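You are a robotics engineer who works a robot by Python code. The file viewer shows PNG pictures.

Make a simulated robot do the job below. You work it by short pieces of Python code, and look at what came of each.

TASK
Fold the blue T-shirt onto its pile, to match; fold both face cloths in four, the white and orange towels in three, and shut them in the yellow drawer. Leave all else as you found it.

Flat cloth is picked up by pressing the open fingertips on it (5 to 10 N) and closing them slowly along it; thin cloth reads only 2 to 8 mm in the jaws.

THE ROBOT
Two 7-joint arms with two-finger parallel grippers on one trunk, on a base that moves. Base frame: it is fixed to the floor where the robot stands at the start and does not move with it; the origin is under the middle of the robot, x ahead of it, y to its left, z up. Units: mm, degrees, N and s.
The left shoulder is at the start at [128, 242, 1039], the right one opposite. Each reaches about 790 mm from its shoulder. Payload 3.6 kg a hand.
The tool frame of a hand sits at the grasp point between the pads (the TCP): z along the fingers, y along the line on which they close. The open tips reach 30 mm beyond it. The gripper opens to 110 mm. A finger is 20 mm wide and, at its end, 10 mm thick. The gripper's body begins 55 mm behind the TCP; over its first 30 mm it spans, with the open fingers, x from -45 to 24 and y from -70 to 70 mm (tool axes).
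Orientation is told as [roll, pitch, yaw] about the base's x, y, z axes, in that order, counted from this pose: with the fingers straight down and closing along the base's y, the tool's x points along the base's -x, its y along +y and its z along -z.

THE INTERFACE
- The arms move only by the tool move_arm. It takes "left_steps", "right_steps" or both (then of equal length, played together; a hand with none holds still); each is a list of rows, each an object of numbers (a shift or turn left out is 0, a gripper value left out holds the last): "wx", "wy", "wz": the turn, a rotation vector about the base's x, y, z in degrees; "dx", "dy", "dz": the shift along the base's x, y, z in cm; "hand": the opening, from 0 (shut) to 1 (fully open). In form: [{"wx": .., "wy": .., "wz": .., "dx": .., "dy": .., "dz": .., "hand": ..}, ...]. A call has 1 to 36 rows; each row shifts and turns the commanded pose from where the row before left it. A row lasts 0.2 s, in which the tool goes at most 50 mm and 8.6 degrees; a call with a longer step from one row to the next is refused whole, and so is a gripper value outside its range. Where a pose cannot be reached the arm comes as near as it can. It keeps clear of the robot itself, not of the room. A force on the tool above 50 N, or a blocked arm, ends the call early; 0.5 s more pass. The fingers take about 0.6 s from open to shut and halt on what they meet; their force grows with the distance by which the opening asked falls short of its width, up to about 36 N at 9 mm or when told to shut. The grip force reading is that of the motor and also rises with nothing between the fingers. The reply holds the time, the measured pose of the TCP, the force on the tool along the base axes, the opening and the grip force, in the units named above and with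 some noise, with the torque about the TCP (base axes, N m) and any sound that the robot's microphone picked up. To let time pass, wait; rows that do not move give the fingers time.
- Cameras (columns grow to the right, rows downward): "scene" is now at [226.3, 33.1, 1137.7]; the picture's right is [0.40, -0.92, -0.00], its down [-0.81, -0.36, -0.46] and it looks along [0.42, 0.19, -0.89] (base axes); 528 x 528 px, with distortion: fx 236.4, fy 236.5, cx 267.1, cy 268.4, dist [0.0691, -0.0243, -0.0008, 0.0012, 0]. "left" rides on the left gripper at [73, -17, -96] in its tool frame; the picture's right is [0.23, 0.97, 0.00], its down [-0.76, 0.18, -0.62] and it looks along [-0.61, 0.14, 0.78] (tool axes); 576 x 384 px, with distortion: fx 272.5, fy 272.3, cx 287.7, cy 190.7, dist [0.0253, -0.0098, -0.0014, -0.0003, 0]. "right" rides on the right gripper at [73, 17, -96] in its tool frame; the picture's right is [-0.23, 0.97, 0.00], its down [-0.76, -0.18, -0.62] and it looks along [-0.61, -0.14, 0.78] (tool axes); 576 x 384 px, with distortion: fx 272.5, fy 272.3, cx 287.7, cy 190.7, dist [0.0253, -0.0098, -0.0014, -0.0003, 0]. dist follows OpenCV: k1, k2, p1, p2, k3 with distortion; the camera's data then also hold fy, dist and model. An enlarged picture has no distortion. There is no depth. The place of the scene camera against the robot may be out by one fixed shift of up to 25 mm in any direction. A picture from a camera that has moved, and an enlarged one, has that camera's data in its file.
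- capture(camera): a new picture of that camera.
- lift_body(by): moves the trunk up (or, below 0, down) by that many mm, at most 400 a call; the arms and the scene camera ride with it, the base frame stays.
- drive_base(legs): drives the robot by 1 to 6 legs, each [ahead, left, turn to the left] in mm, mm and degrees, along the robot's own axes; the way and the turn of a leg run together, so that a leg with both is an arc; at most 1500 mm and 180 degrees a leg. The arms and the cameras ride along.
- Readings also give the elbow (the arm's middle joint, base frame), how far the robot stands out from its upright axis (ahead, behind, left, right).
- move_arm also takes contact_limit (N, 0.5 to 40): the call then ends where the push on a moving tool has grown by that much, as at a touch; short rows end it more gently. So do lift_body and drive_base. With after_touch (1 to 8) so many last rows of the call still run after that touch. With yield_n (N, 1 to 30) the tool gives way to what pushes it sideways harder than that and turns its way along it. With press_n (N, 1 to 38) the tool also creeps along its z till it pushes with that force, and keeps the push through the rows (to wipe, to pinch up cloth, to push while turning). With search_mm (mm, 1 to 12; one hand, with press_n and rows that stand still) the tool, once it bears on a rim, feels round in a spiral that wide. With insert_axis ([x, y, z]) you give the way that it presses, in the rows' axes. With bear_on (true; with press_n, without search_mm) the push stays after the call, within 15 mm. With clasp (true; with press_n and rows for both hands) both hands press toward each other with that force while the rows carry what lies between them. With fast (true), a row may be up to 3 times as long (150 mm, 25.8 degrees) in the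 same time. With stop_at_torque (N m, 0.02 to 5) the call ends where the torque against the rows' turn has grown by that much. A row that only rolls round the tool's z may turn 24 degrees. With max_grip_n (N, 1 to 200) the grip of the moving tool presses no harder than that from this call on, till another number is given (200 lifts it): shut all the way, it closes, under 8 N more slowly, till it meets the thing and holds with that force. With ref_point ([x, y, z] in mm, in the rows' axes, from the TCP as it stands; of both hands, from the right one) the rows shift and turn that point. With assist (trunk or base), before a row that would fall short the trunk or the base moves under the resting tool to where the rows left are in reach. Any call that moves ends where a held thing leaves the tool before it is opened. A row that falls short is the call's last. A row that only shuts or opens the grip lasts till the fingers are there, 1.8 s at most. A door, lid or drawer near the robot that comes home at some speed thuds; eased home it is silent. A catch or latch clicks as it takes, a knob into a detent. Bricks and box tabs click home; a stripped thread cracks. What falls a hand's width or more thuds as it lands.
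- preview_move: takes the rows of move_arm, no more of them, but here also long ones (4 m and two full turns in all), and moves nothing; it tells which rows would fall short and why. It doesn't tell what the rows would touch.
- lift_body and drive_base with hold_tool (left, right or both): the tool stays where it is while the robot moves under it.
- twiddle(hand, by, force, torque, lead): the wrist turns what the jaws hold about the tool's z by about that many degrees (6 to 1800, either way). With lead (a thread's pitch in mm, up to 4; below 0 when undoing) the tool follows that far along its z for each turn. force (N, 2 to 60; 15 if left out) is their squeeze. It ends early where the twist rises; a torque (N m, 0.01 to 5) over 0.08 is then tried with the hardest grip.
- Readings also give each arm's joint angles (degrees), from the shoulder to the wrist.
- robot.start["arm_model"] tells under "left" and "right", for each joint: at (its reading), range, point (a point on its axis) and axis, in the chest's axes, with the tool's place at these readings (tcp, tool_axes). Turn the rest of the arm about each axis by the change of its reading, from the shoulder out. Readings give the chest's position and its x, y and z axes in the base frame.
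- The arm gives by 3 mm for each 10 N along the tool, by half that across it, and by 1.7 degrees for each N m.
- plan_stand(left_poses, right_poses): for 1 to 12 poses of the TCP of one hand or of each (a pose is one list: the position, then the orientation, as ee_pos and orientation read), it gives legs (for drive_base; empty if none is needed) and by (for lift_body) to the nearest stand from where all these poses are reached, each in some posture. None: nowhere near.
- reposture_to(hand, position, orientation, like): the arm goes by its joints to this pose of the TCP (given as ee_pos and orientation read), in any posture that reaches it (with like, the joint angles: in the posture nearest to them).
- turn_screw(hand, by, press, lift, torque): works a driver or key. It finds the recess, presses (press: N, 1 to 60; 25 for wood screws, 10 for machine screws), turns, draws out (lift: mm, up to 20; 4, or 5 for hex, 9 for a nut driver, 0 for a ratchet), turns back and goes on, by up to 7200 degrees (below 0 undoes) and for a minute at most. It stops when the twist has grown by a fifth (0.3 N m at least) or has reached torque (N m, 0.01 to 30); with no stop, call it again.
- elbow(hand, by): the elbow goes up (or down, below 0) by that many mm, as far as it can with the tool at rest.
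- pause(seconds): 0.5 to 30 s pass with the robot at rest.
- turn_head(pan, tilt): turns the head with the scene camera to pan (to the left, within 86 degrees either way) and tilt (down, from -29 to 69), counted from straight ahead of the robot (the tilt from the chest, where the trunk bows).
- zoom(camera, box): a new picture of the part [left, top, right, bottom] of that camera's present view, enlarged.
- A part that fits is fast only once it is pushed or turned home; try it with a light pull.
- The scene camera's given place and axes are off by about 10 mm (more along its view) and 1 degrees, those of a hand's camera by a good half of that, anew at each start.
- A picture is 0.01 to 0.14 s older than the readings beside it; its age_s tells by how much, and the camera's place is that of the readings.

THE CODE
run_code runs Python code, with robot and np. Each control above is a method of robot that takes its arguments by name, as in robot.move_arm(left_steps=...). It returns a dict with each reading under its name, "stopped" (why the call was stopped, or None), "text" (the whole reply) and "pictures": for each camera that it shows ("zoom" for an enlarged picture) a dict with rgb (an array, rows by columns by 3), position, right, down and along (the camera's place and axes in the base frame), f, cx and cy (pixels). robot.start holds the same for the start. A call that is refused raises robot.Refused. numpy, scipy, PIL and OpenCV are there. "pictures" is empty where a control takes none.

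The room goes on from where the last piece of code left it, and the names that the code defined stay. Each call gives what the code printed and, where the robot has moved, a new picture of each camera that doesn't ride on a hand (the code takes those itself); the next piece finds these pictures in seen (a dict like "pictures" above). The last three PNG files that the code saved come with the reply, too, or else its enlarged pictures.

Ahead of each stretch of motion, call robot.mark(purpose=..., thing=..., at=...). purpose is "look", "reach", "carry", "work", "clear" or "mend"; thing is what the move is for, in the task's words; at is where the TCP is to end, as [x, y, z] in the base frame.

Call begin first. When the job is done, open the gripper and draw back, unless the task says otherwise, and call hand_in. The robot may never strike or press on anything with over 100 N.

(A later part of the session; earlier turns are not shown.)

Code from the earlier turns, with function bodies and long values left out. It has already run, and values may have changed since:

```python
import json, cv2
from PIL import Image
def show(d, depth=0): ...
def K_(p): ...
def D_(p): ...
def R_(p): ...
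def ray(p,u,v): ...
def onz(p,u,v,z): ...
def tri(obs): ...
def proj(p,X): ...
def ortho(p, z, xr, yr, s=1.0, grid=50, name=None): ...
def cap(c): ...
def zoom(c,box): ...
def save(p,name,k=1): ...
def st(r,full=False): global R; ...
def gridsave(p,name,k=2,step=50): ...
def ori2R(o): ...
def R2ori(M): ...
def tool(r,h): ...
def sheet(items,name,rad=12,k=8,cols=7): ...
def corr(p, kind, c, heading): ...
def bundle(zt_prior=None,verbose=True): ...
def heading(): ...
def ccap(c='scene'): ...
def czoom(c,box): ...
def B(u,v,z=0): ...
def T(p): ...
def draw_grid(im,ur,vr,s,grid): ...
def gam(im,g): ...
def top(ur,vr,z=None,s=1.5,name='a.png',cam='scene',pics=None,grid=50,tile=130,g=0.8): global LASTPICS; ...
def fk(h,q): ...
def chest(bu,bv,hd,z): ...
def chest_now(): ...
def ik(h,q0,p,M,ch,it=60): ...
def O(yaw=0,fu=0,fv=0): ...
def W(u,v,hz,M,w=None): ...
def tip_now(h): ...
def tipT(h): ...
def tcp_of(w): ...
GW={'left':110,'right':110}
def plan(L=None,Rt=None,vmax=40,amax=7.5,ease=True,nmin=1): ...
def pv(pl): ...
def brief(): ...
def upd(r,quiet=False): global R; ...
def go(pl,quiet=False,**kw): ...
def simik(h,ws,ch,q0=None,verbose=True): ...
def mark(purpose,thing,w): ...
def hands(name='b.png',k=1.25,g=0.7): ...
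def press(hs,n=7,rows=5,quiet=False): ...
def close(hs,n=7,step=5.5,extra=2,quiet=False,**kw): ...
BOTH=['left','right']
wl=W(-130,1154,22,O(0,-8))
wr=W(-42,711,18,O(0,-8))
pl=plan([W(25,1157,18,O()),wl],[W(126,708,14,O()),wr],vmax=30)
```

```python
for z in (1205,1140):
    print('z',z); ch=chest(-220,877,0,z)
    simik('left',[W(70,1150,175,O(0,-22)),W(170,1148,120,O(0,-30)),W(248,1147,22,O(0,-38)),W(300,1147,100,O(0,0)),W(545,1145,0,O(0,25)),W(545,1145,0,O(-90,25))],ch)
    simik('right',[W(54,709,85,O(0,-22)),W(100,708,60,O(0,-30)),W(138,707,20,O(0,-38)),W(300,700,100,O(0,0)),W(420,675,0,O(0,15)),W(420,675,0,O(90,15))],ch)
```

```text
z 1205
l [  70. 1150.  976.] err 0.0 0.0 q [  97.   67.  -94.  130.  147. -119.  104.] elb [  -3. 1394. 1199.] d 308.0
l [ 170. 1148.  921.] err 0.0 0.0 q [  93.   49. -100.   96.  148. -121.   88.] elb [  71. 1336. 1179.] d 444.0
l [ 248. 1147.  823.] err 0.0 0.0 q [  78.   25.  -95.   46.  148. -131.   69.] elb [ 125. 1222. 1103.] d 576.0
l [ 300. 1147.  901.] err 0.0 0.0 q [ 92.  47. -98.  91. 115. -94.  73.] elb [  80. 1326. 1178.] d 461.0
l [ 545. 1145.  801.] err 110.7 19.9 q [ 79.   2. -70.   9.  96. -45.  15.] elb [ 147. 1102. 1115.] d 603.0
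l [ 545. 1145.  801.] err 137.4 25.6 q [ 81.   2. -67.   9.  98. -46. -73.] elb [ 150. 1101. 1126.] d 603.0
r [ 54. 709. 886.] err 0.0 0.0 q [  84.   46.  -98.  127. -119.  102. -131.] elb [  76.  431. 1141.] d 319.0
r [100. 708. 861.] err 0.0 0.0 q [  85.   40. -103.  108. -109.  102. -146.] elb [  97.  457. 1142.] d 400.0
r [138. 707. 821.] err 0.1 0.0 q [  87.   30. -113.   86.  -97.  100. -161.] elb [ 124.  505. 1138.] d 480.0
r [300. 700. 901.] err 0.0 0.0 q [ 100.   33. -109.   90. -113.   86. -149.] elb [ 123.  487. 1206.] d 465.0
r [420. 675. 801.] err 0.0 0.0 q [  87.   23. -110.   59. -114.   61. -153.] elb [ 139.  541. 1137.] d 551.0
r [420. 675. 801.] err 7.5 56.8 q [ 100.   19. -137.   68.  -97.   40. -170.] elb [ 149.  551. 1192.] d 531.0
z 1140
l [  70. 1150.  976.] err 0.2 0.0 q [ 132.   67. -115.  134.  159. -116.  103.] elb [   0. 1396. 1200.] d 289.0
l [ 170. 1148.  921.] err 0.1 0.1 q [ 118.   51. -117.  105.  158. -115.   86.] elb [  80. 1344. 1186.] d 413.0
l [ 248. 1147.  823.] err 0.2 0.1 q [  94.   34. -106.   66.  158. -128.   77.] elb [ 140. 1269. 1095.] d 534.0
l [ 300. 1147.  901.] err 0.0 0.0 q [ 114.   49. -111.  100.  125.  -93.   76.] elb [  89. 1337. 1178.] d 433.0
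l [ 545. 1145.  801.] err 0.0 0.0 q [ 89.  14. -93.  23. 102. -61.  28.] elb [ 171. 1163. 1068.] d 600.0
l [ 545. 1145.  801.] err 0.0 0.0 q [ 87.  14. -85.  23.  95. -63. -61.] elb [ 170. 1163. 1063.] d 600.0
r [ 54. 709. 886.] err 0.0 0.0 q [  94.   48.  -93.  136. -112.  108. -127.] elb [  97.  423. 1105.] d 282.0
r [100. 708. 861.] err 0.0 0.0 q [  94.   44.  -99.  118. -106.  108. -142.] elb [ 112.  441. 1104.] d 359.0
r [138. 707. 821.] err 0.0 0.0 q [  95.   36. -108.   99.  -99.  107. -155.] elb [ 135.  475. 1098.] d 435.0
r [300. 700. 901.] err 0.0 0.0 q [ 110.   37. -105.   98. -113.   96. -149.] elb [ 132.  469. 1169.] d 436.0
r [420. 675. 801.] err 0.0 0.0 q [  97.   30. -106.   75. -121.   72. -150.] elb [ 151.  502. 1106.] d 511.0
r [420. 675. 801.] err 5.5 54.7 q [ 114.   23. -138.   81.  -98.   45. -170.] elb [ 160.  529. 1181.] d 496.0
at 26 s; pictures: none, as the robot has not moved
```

```python
wl=W(248,1147,22,O(0,-38))
mark("work","blue T-shirt: fold the near side in",wl)
pl=plan([W(-65,1153,115,O(0,-12)),W(45,1151,172,O(0,-18))],[W(-8,710,58,O(0,-12)),W(42,709,84,O(0,-18))],vmax=35); pv(pl)
go(pl)
upd(robot.drive_base(legs=[[145,-4,-1.5]],hold_tool='both'))
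HP=hands()
save(czoom('scene',[40,150,440,528]),'a.png',2)
```

```text
rows 8 every row is in reach
t=29.0 stop=None base=[-364.  877.] hd=1.5 chestz=1205.4
 l: tip=[  44.9 1151.3  170.9] o=[ 0.2 18.2  0.2] F=[0.2, -0.1, -0.1] w=3.8 g=35.6 q=[90, 52, -84, 104, 146, -129, 98]
 r: tip=[ 42.7 709.7  84.5] o=[-0.2 17.9  0. ] F=[0.1, -0.3, -0.3] w=3.1 g=36.0 q=[93, 39, -103, 103, -112, 99, -147]
  >> left joints allow a turn about the tool's z of: [300.0, -110.0]
  >> right joints allow a turn about the tool's z of: [350.0, -20.0]
t=33.1 stop=None base=[-221.  875.] hd=0.0 chestz=1205.4
 l: tip=[  43.3 1152.8  171.5] o=[ 0.3 18.   0.5] F=[0.0, -0.2, -0.2] w=3.8 g=36.3 q=[89, 72, -86, 139, 142, -119, 108]
 r: tip=[ 42.8 710.6  84.6] o=[-0.1 18.2  0.2] F=[0.1, -0.4, -0.2] w=3.1 g=35.9 q=[87, 46, -103, 133, -121, 97, -123]
at 33 s; pictures: scene, b.png, a.png
```

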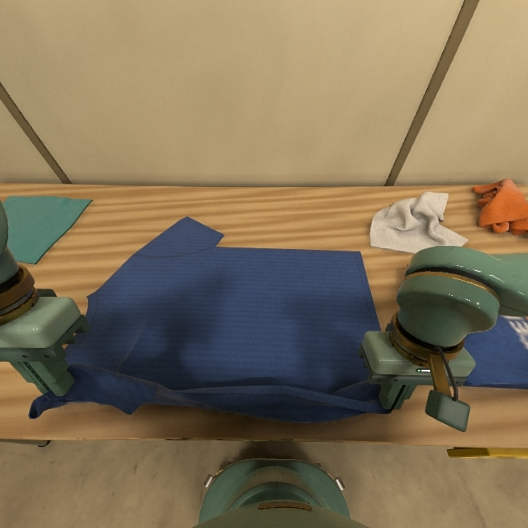

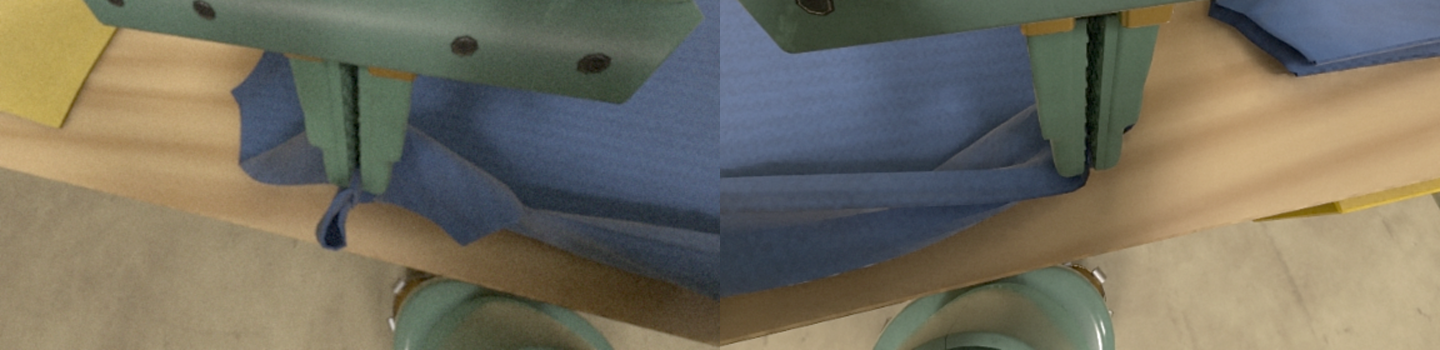

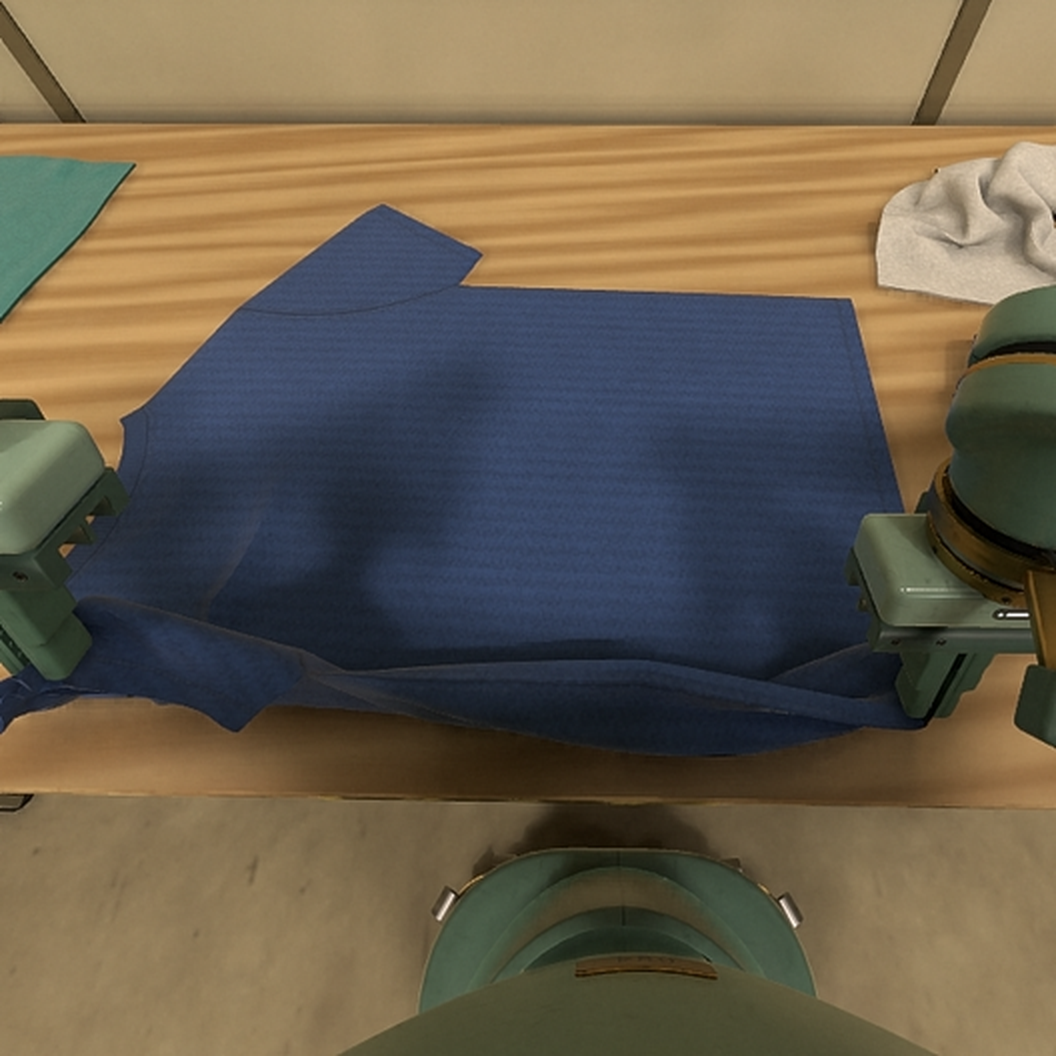

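```python
wl=W(250,1150,26,O(0,-40)); wr=W(140,703,22,O(0,-40))
pl=plan([W(160,1151,128,O(0,-30)),wl],[W(98,706,64,O(0,-30)),wr],vmax=30); pv(pl)
go(pl)
HP=hands()
save(czoom('scene',[40,150,440,528]),'a.png',2)
top((-20,620),(560,1420),s=1.3,name='c.png');
```

```text
rows 10 every row is in reach
t=35.8 stop=None base=[-221.  875.] hd=0.0 chestz=1205.5
 l: tip=[ 249.9 1149.9   26.1] o=[-0.1 40.1 -0. ] F=[-0.2, -0.1, 0.5] w=3.8 g=36.4 q=[77, 23, -91, 41, 150, -138, 71]
 r: tip=[140.1 702.6  21.7] o=[ 0.1 39.9  0.2] F=[0.3, -0.6, 0.2] w=3.1 g=36.0 q=[83, 30, -108, 84, -102, 107, -164]
  >> left joints allow a turn about the tool's z of: [260.0, -110.0]
  >> right joints allow a turn about the tool's z of: [360.0, 0.0]
at 36 s; pictures: scene, b.png, a.png, c.png
```

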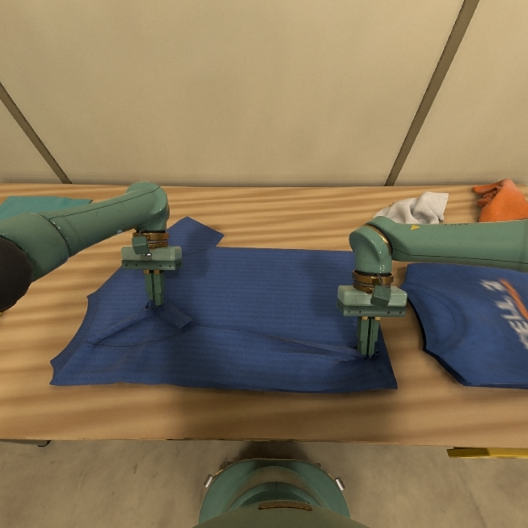

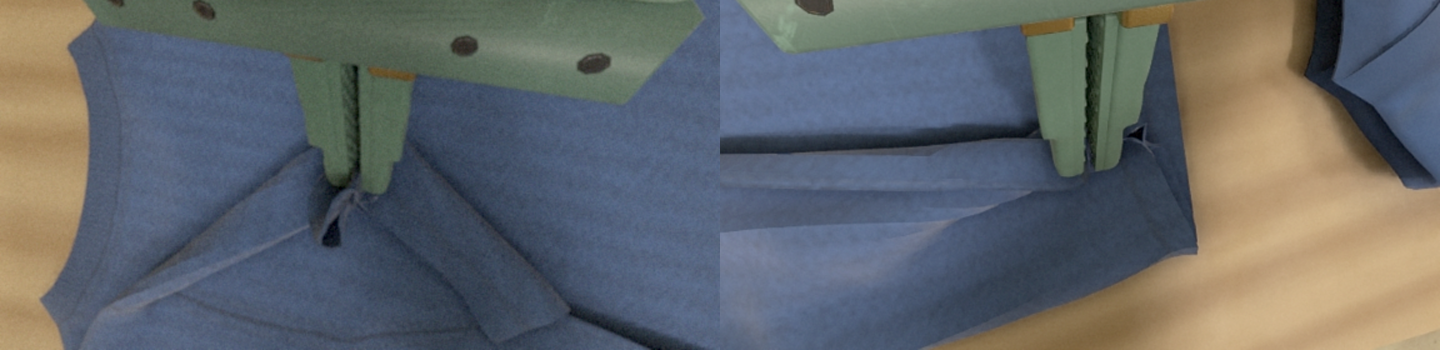

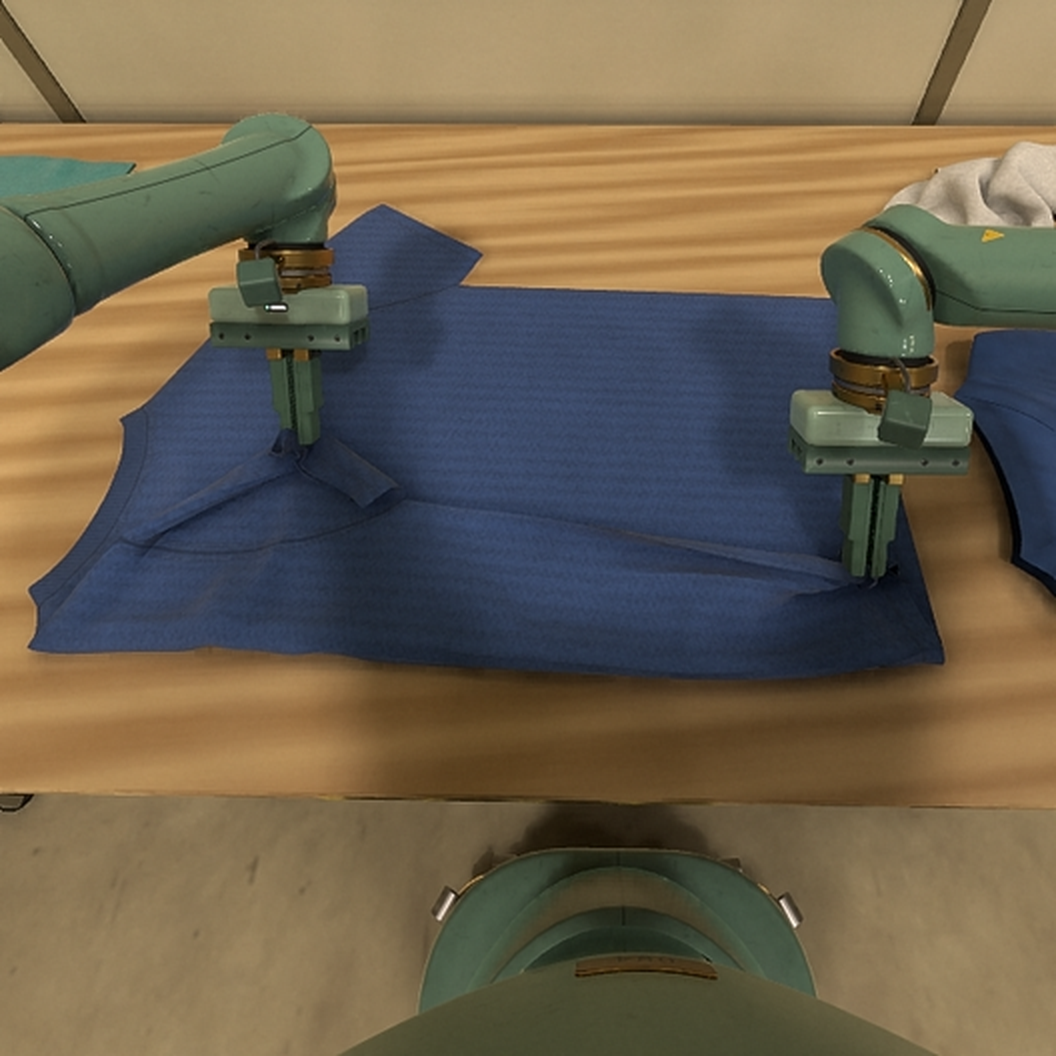

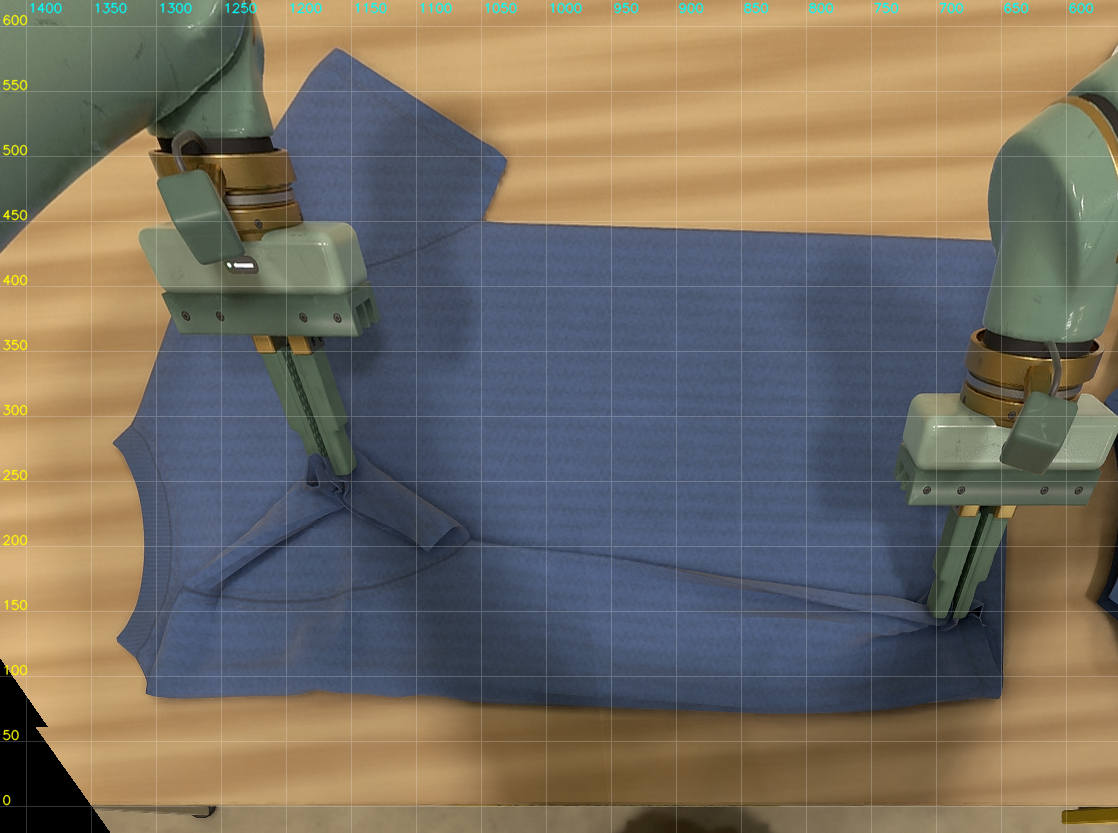

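```python
def zs(cam,box,name,k=2,g=0.6,flip=None):
    p=czoom(cam,box); im=gam(p['rgb'],g)
    if flip is None: flip=cam!='scene'
    if flip: im=im[::-1,::-1]
    Image.fromarray(cv2.resize(im,None,fx=k,fy=k,interpolation=cv2.INTER_CUBIC)).save(name); return p
zs('scene',[300,300,410,410],'a.png'); zs('scene',[80,270,210,400],'b.png'); zs('right',[150,50,400,217],'c.png');
```

```text
at 36 s; pictures: a.png, b.png, c.png
```

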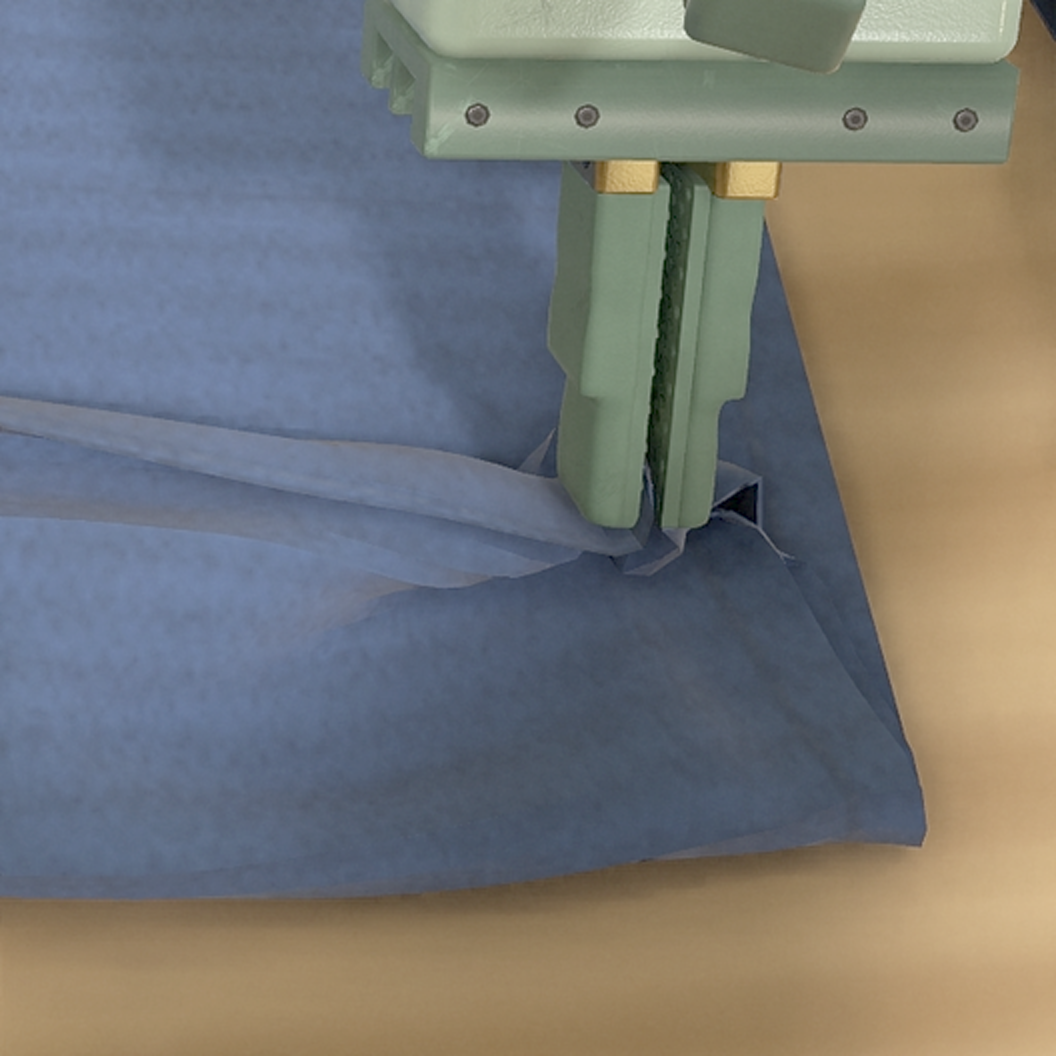

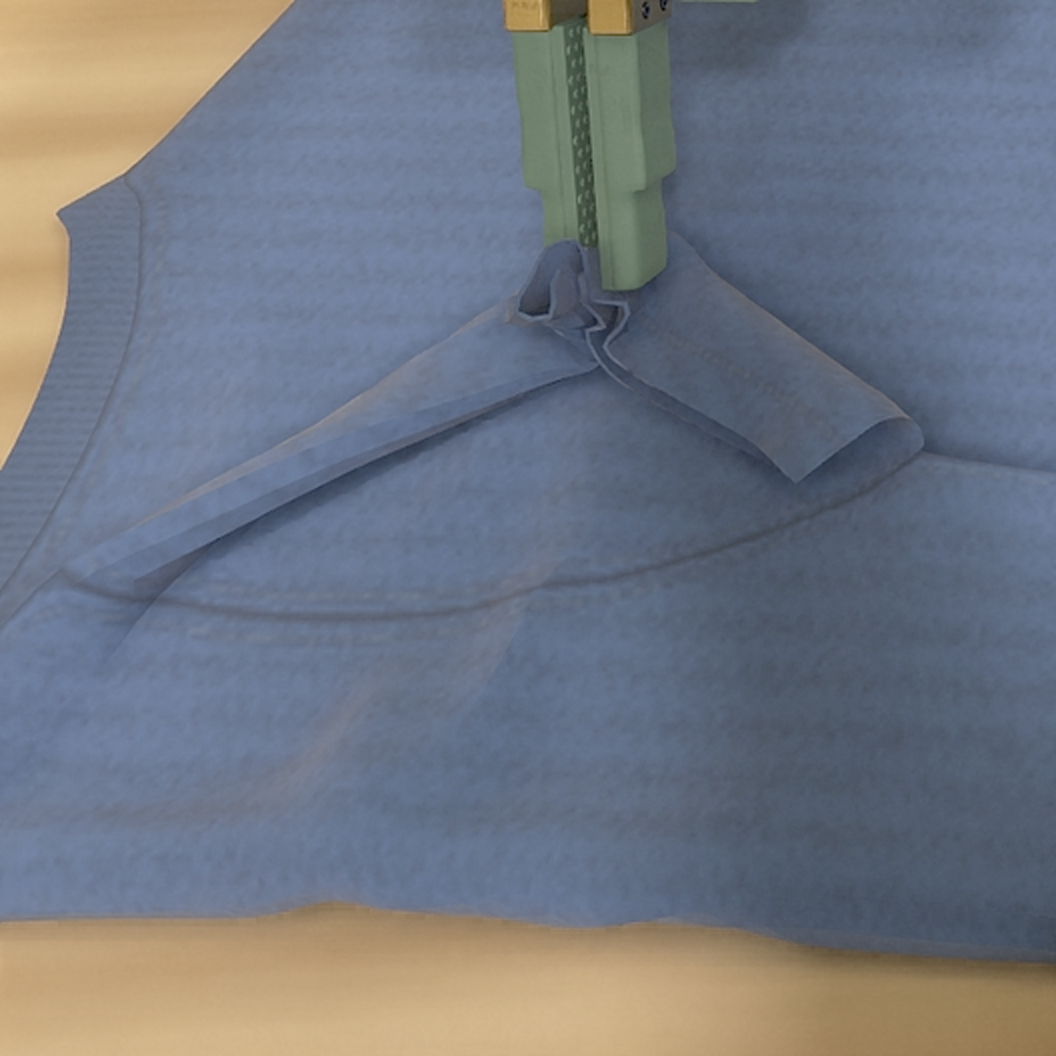

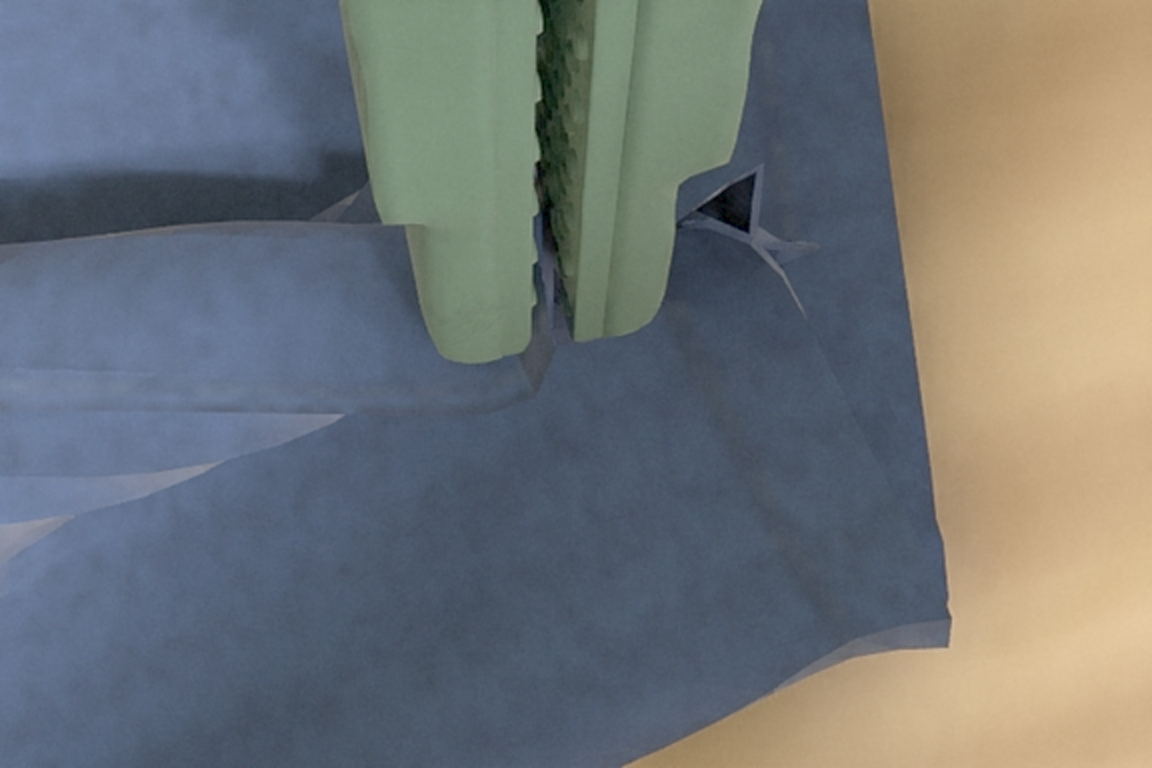

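```python
def openh(d,step=14,quiet=True,extra=0):
    N=int(np.ceil(max(abs(w-GW[h]) for h,w in d.items())/step)); a={}
    for h,w in d.items():
        g0=max(GW[h],R[h+'_gripper_width']) if GW[h]==0 else GW[h]
        a[h+'_steps']=[{'hand':float((g0+(w-g0)*(i+1)/N)/110)} for i in range(N)]+[{'dz':0}]*extra; GW[h]=w
    return upd(robot.move_arm(**a),quiet)
wl=W(380,1170,130,O(0,5),46); wr=W(300,690,120,O(0,0),46)
mark("clear","blue T-shirt",wl)
openh({'left':40,'right':40})
go(plan([W(285,1150,65,O(0,-32)),wl],[W(175,703,60,O(0,-32)),wr]))
save(czoom('scene',[40,150,440,528]),'a.png',2)
top((-20,620),(560,1420),s=1.3,name='c.png');
```

```text
t=44.3 stop=None base=[-221.  875.] hd=0.0 chestz=1205.3
 l: tip=[ 380.1 1170.2  130.7] o=[ 0.  -5.1  0.1] F=[0.0, -0.4, 0.3] w=45.8 g=0.2 q=[83, 40, -74, 73, 109, -107, 65]
 r: tip=[301.  690.5 120.1] o=[-0.1 -0.1 -0. ] F=[-0.4, -0.3, -0.2] w=46.2 g=0.1 q=[98, 36, -102, 92, -118, 93, -152]
  >> left joints allow a turn about the tool's z of: [240.0, -110.0]
  >> right joints allow a turn about the tool's z of: [350.0, -20.0]
at 44 s; pictures: scene, a.png, c.png
```

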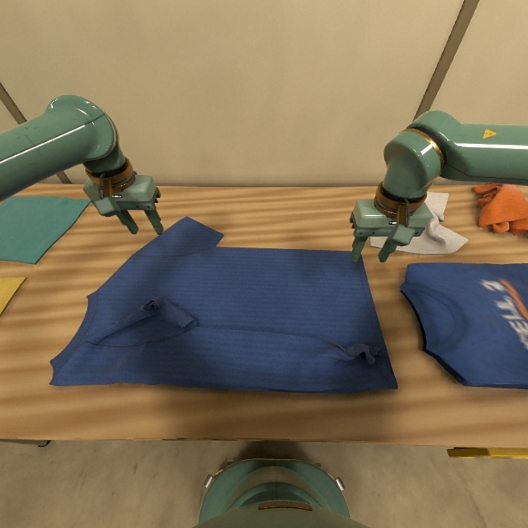

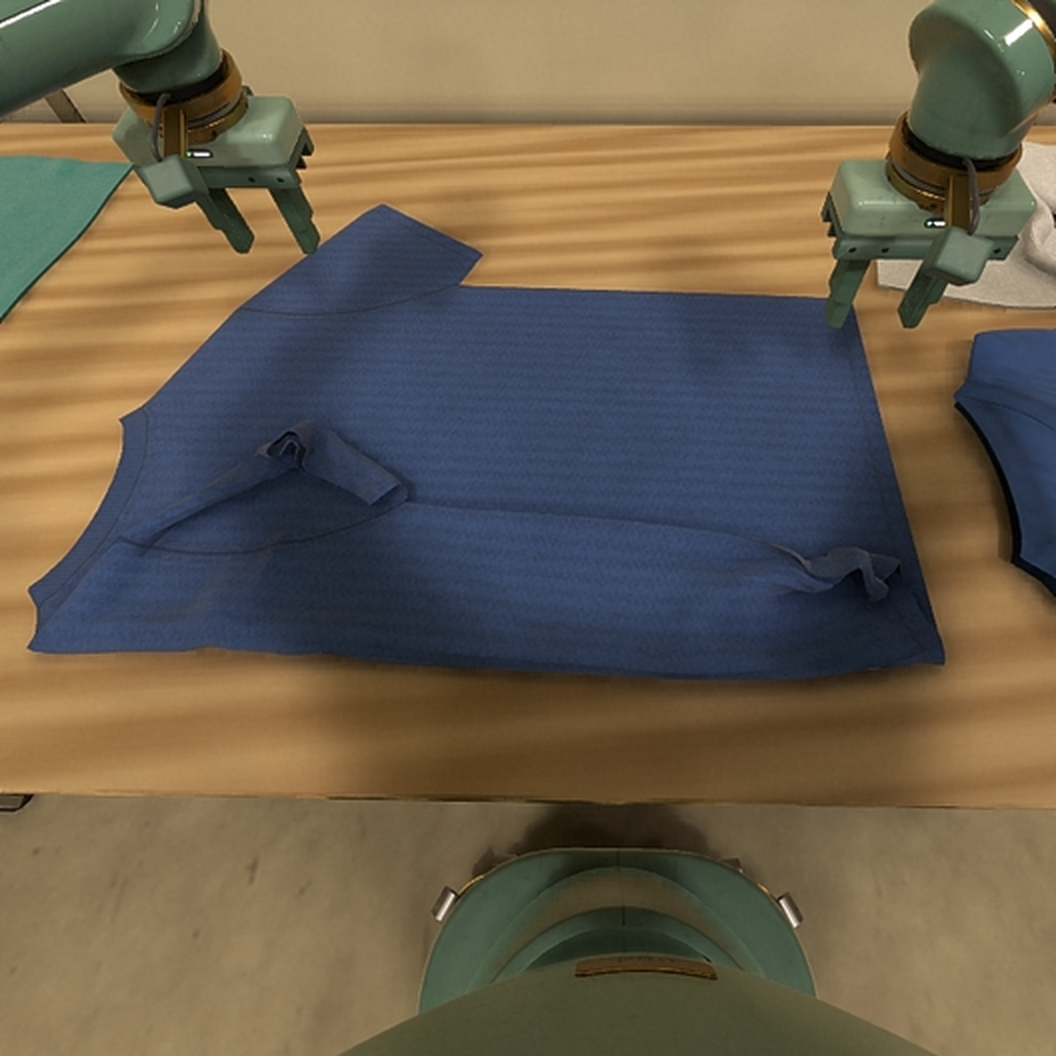

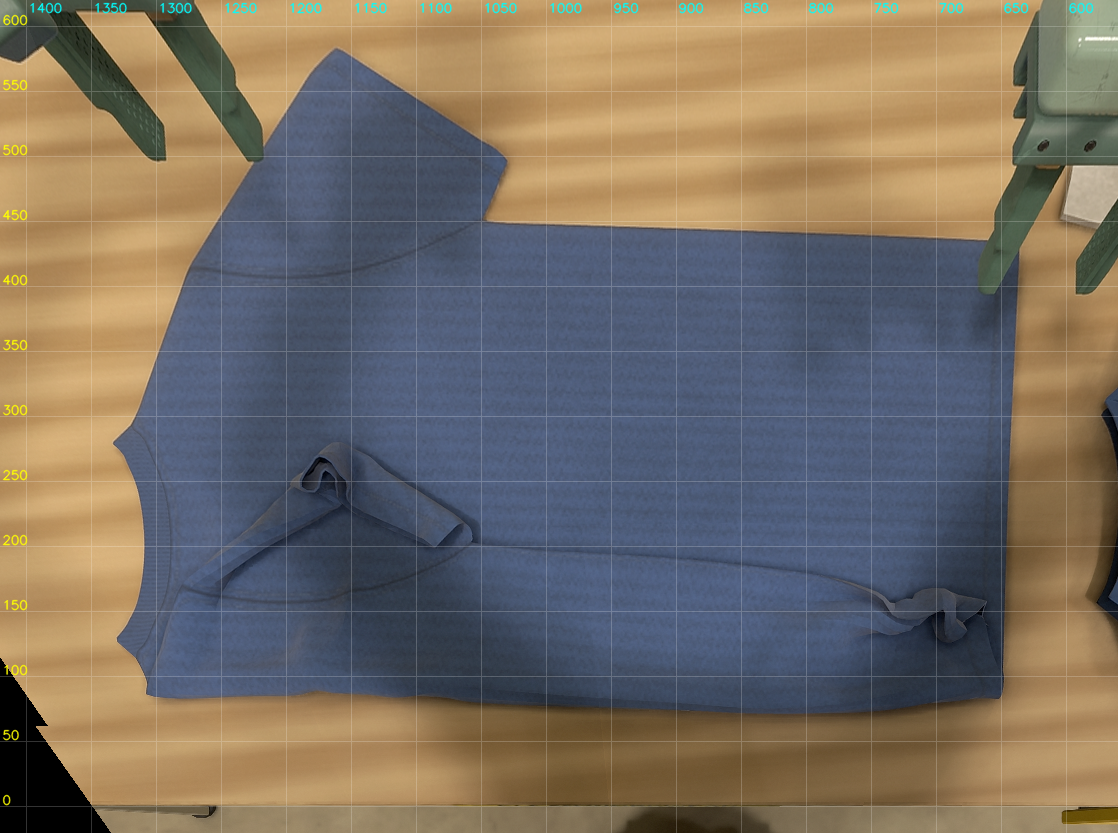

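```python
zs('scene',[315,310,403,398],'a.png'); zs('scene',[115,270,205,360],'b.png');
```

```text
at 44 s; pictures: a.png, b.png
```

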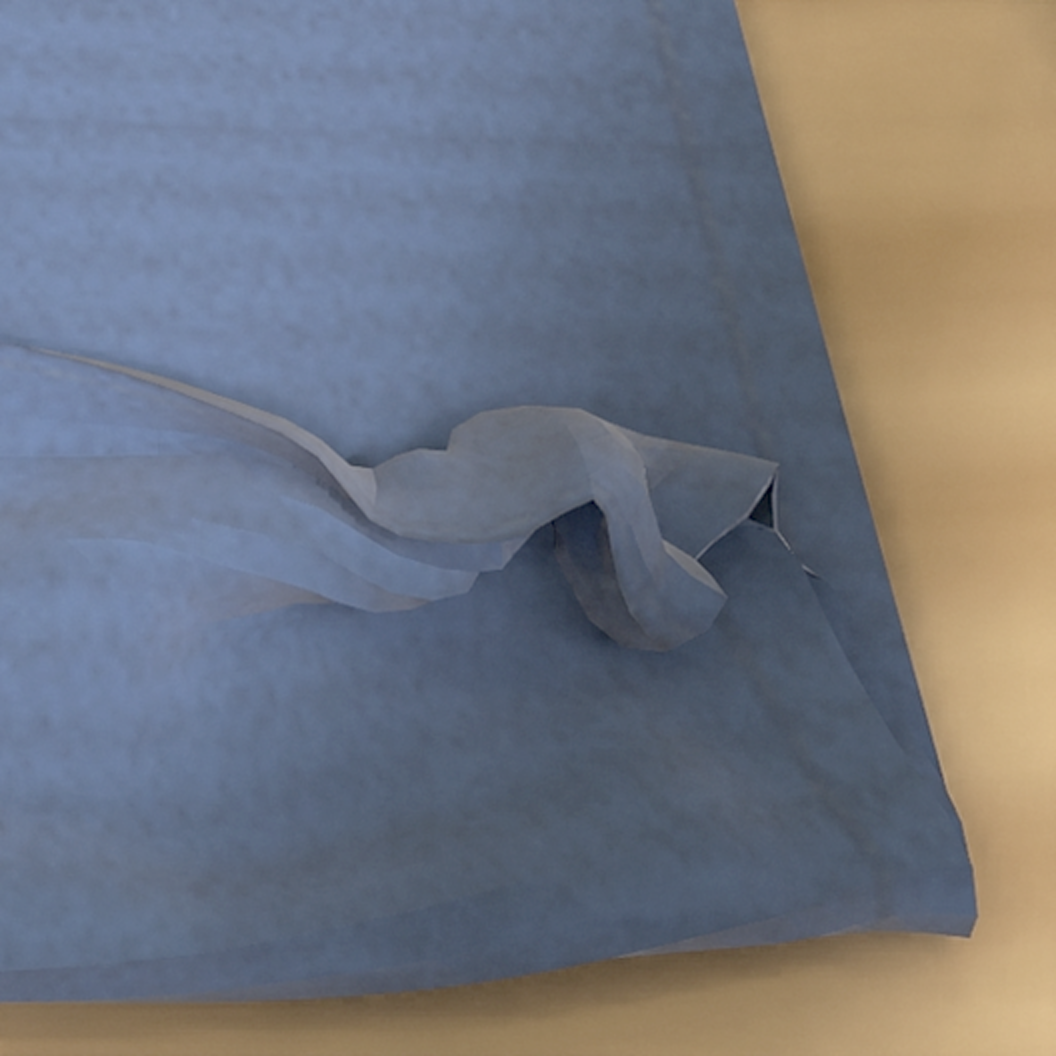

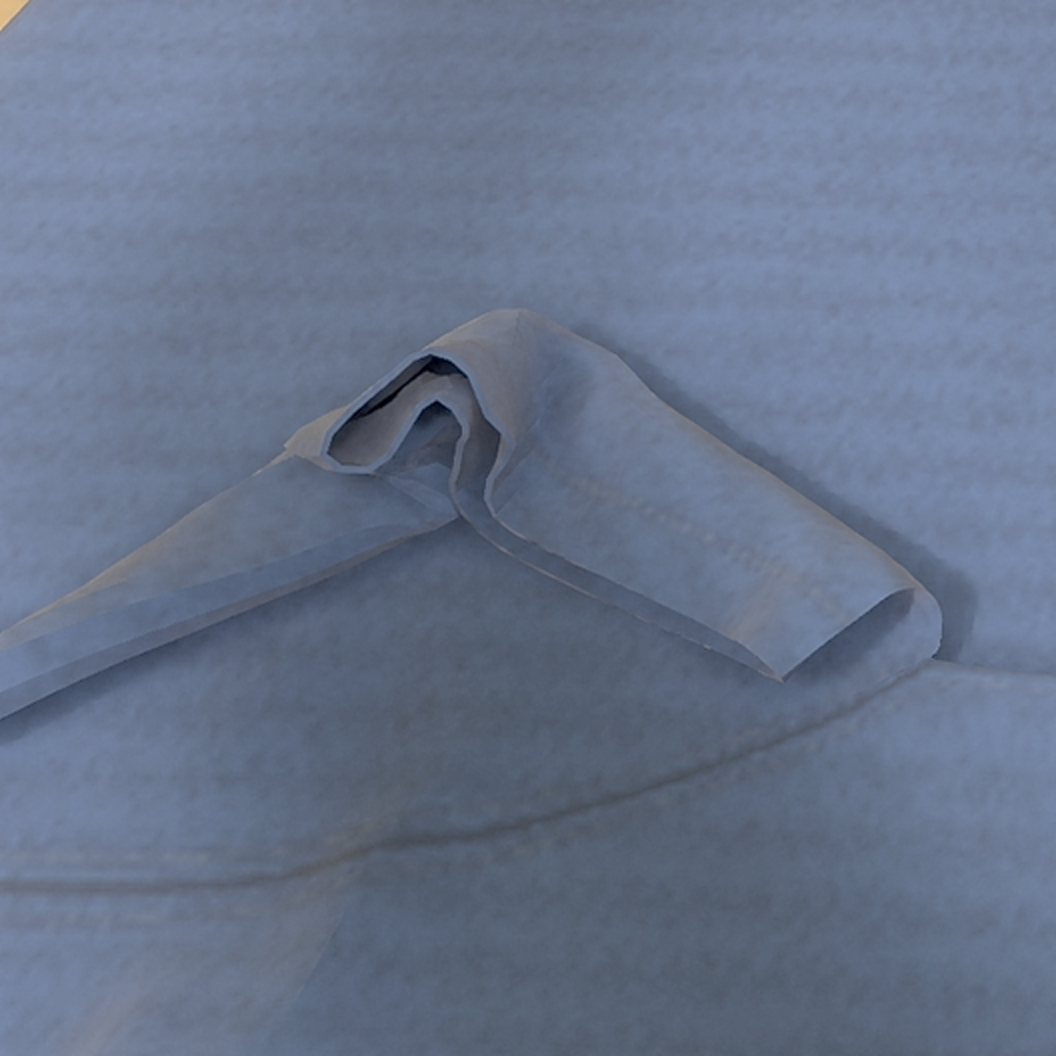

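```python
wl=W(350,1148,12,O()); wr=W(225,668,8,O())
mark("work","blue T-shirt: stroke the curled cuff and hem corner flat",wl)
go(plan([W(230,1150,80,O(),56),W(178,1145,40,O()),W(176,1145,12,O())],[W(160,700,70,O(),24),W(108,708,35,O()),W(106,708,8,O())]))
HP=hands()
go(plan([wl],[wr],vmax=22))
go(plan([W(390,1150,80,O(0,5),46)],[W(290,672,80,O(),46)]))
top((-20,620),(560,1420),s=1.3,name='c.png');
```

```text
t=46.9 stop=None base=[-221.  875.] hd=0.0 chestz=1205.5
 l: tip=[ 176.3 1144.2   12.4] o=[ 0.2 -0.3  0.1] F=[0.0, 0.0, 0.3] w=55.6 g=0.0 q=[64, 59, -83, 116, 93, -94, 86]
 r: tip=[105.3 707.8   8.7] o=[-0.1 -0.1 -0.1] F=[-0.1, -0.1, 0.1] w=24.1 g=0.1 q=[82, 44, -111, 128, -145, 87, -114]
  >> left joints allow a turn about the tool's z of: [250.0, -80.0]
  >> right joints allow a turn about the tool's z of: [310.0, -80.0]
t=49.2 stop=None base=[-221.  875.] hd=0.0 chestz=1205.5
 l: tip=[ 349.5 1148.3   11.8] o=[-0.1  0.1  0.1] F=[0.0, 0.0, 0.2] w=55.6 g=0.2 q=[72, 35, -77, 68, 101, -96, 61]
 r: tip=[225.3 668.2   8.2] o=[0.  0.  0.4] F=[0.0, 0.0, 0.0] w=24.1 g=0.2 q=[86, 43, -107, 104, -128, 80, -138]
  >> left joints allow a turn about the tool's z of: [230.0, -110.0]
  >> right joints allow a turn about the tool's z of: [330.0, -40.0]
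t=50.5 stop=None base=[-221.  875.] hd=0.0 chestz=1205.4
 l: tip=[ 390.9 1150.3   79.8] o=[-0.  -4.7  0.1] F=[0.1, 0.0, 0.3] w=45.8 g=0.1 q=[78, 34, -75, 66, 103, -100, 61]
 r: tip=[290.2 672.5  80.1] o=[0.  0.1 0.1] F=[-0.2, -0.1, -0.1] w=46.2 g=0.0 q=[95, 38, -105, 93, -119, 88, -150]
  >> left joints allow a turn about the tool's z of: [230.0, -110.0]
  >> right joints allow a turn about the tool's z of: [350.0, -20.0]
at 51 s; pictures: scene, b.png, c.png
```

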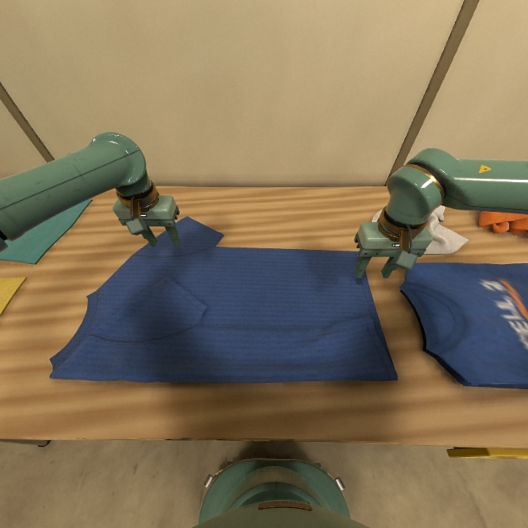

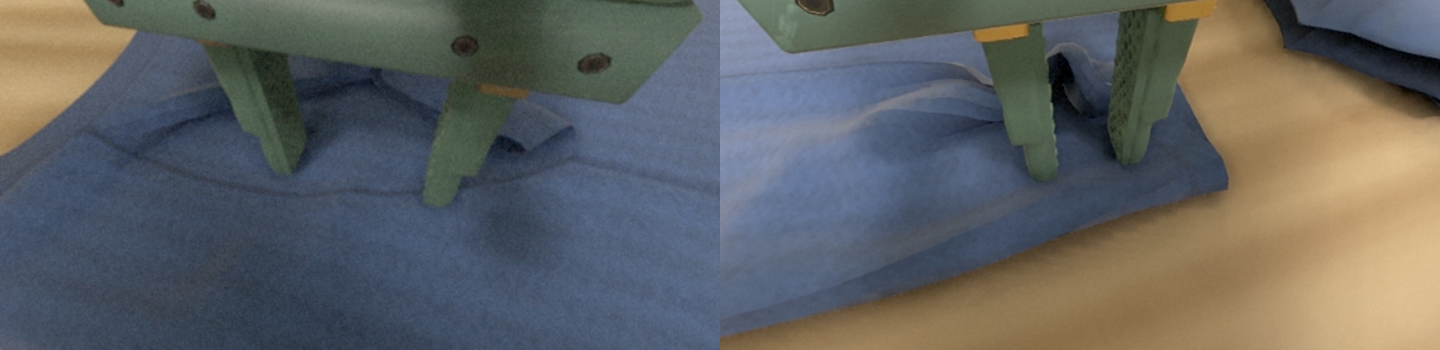

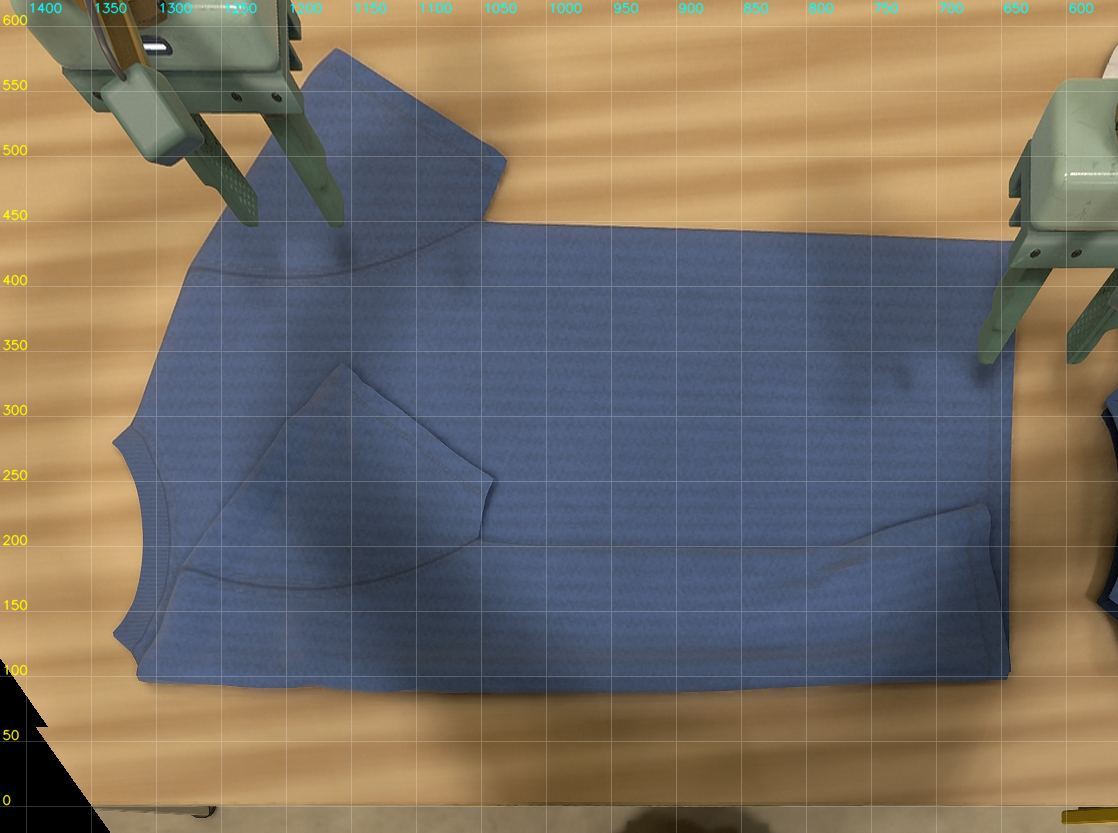

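```python
zs('scene',[325,300,413,388],'a.png'); zs('scene',[40,290,140,390],'b.png'); zs('scene',[390,255,528,393],'c.png');
```

```text
at 51 s; pictures: a.png, b.png, c.png
```

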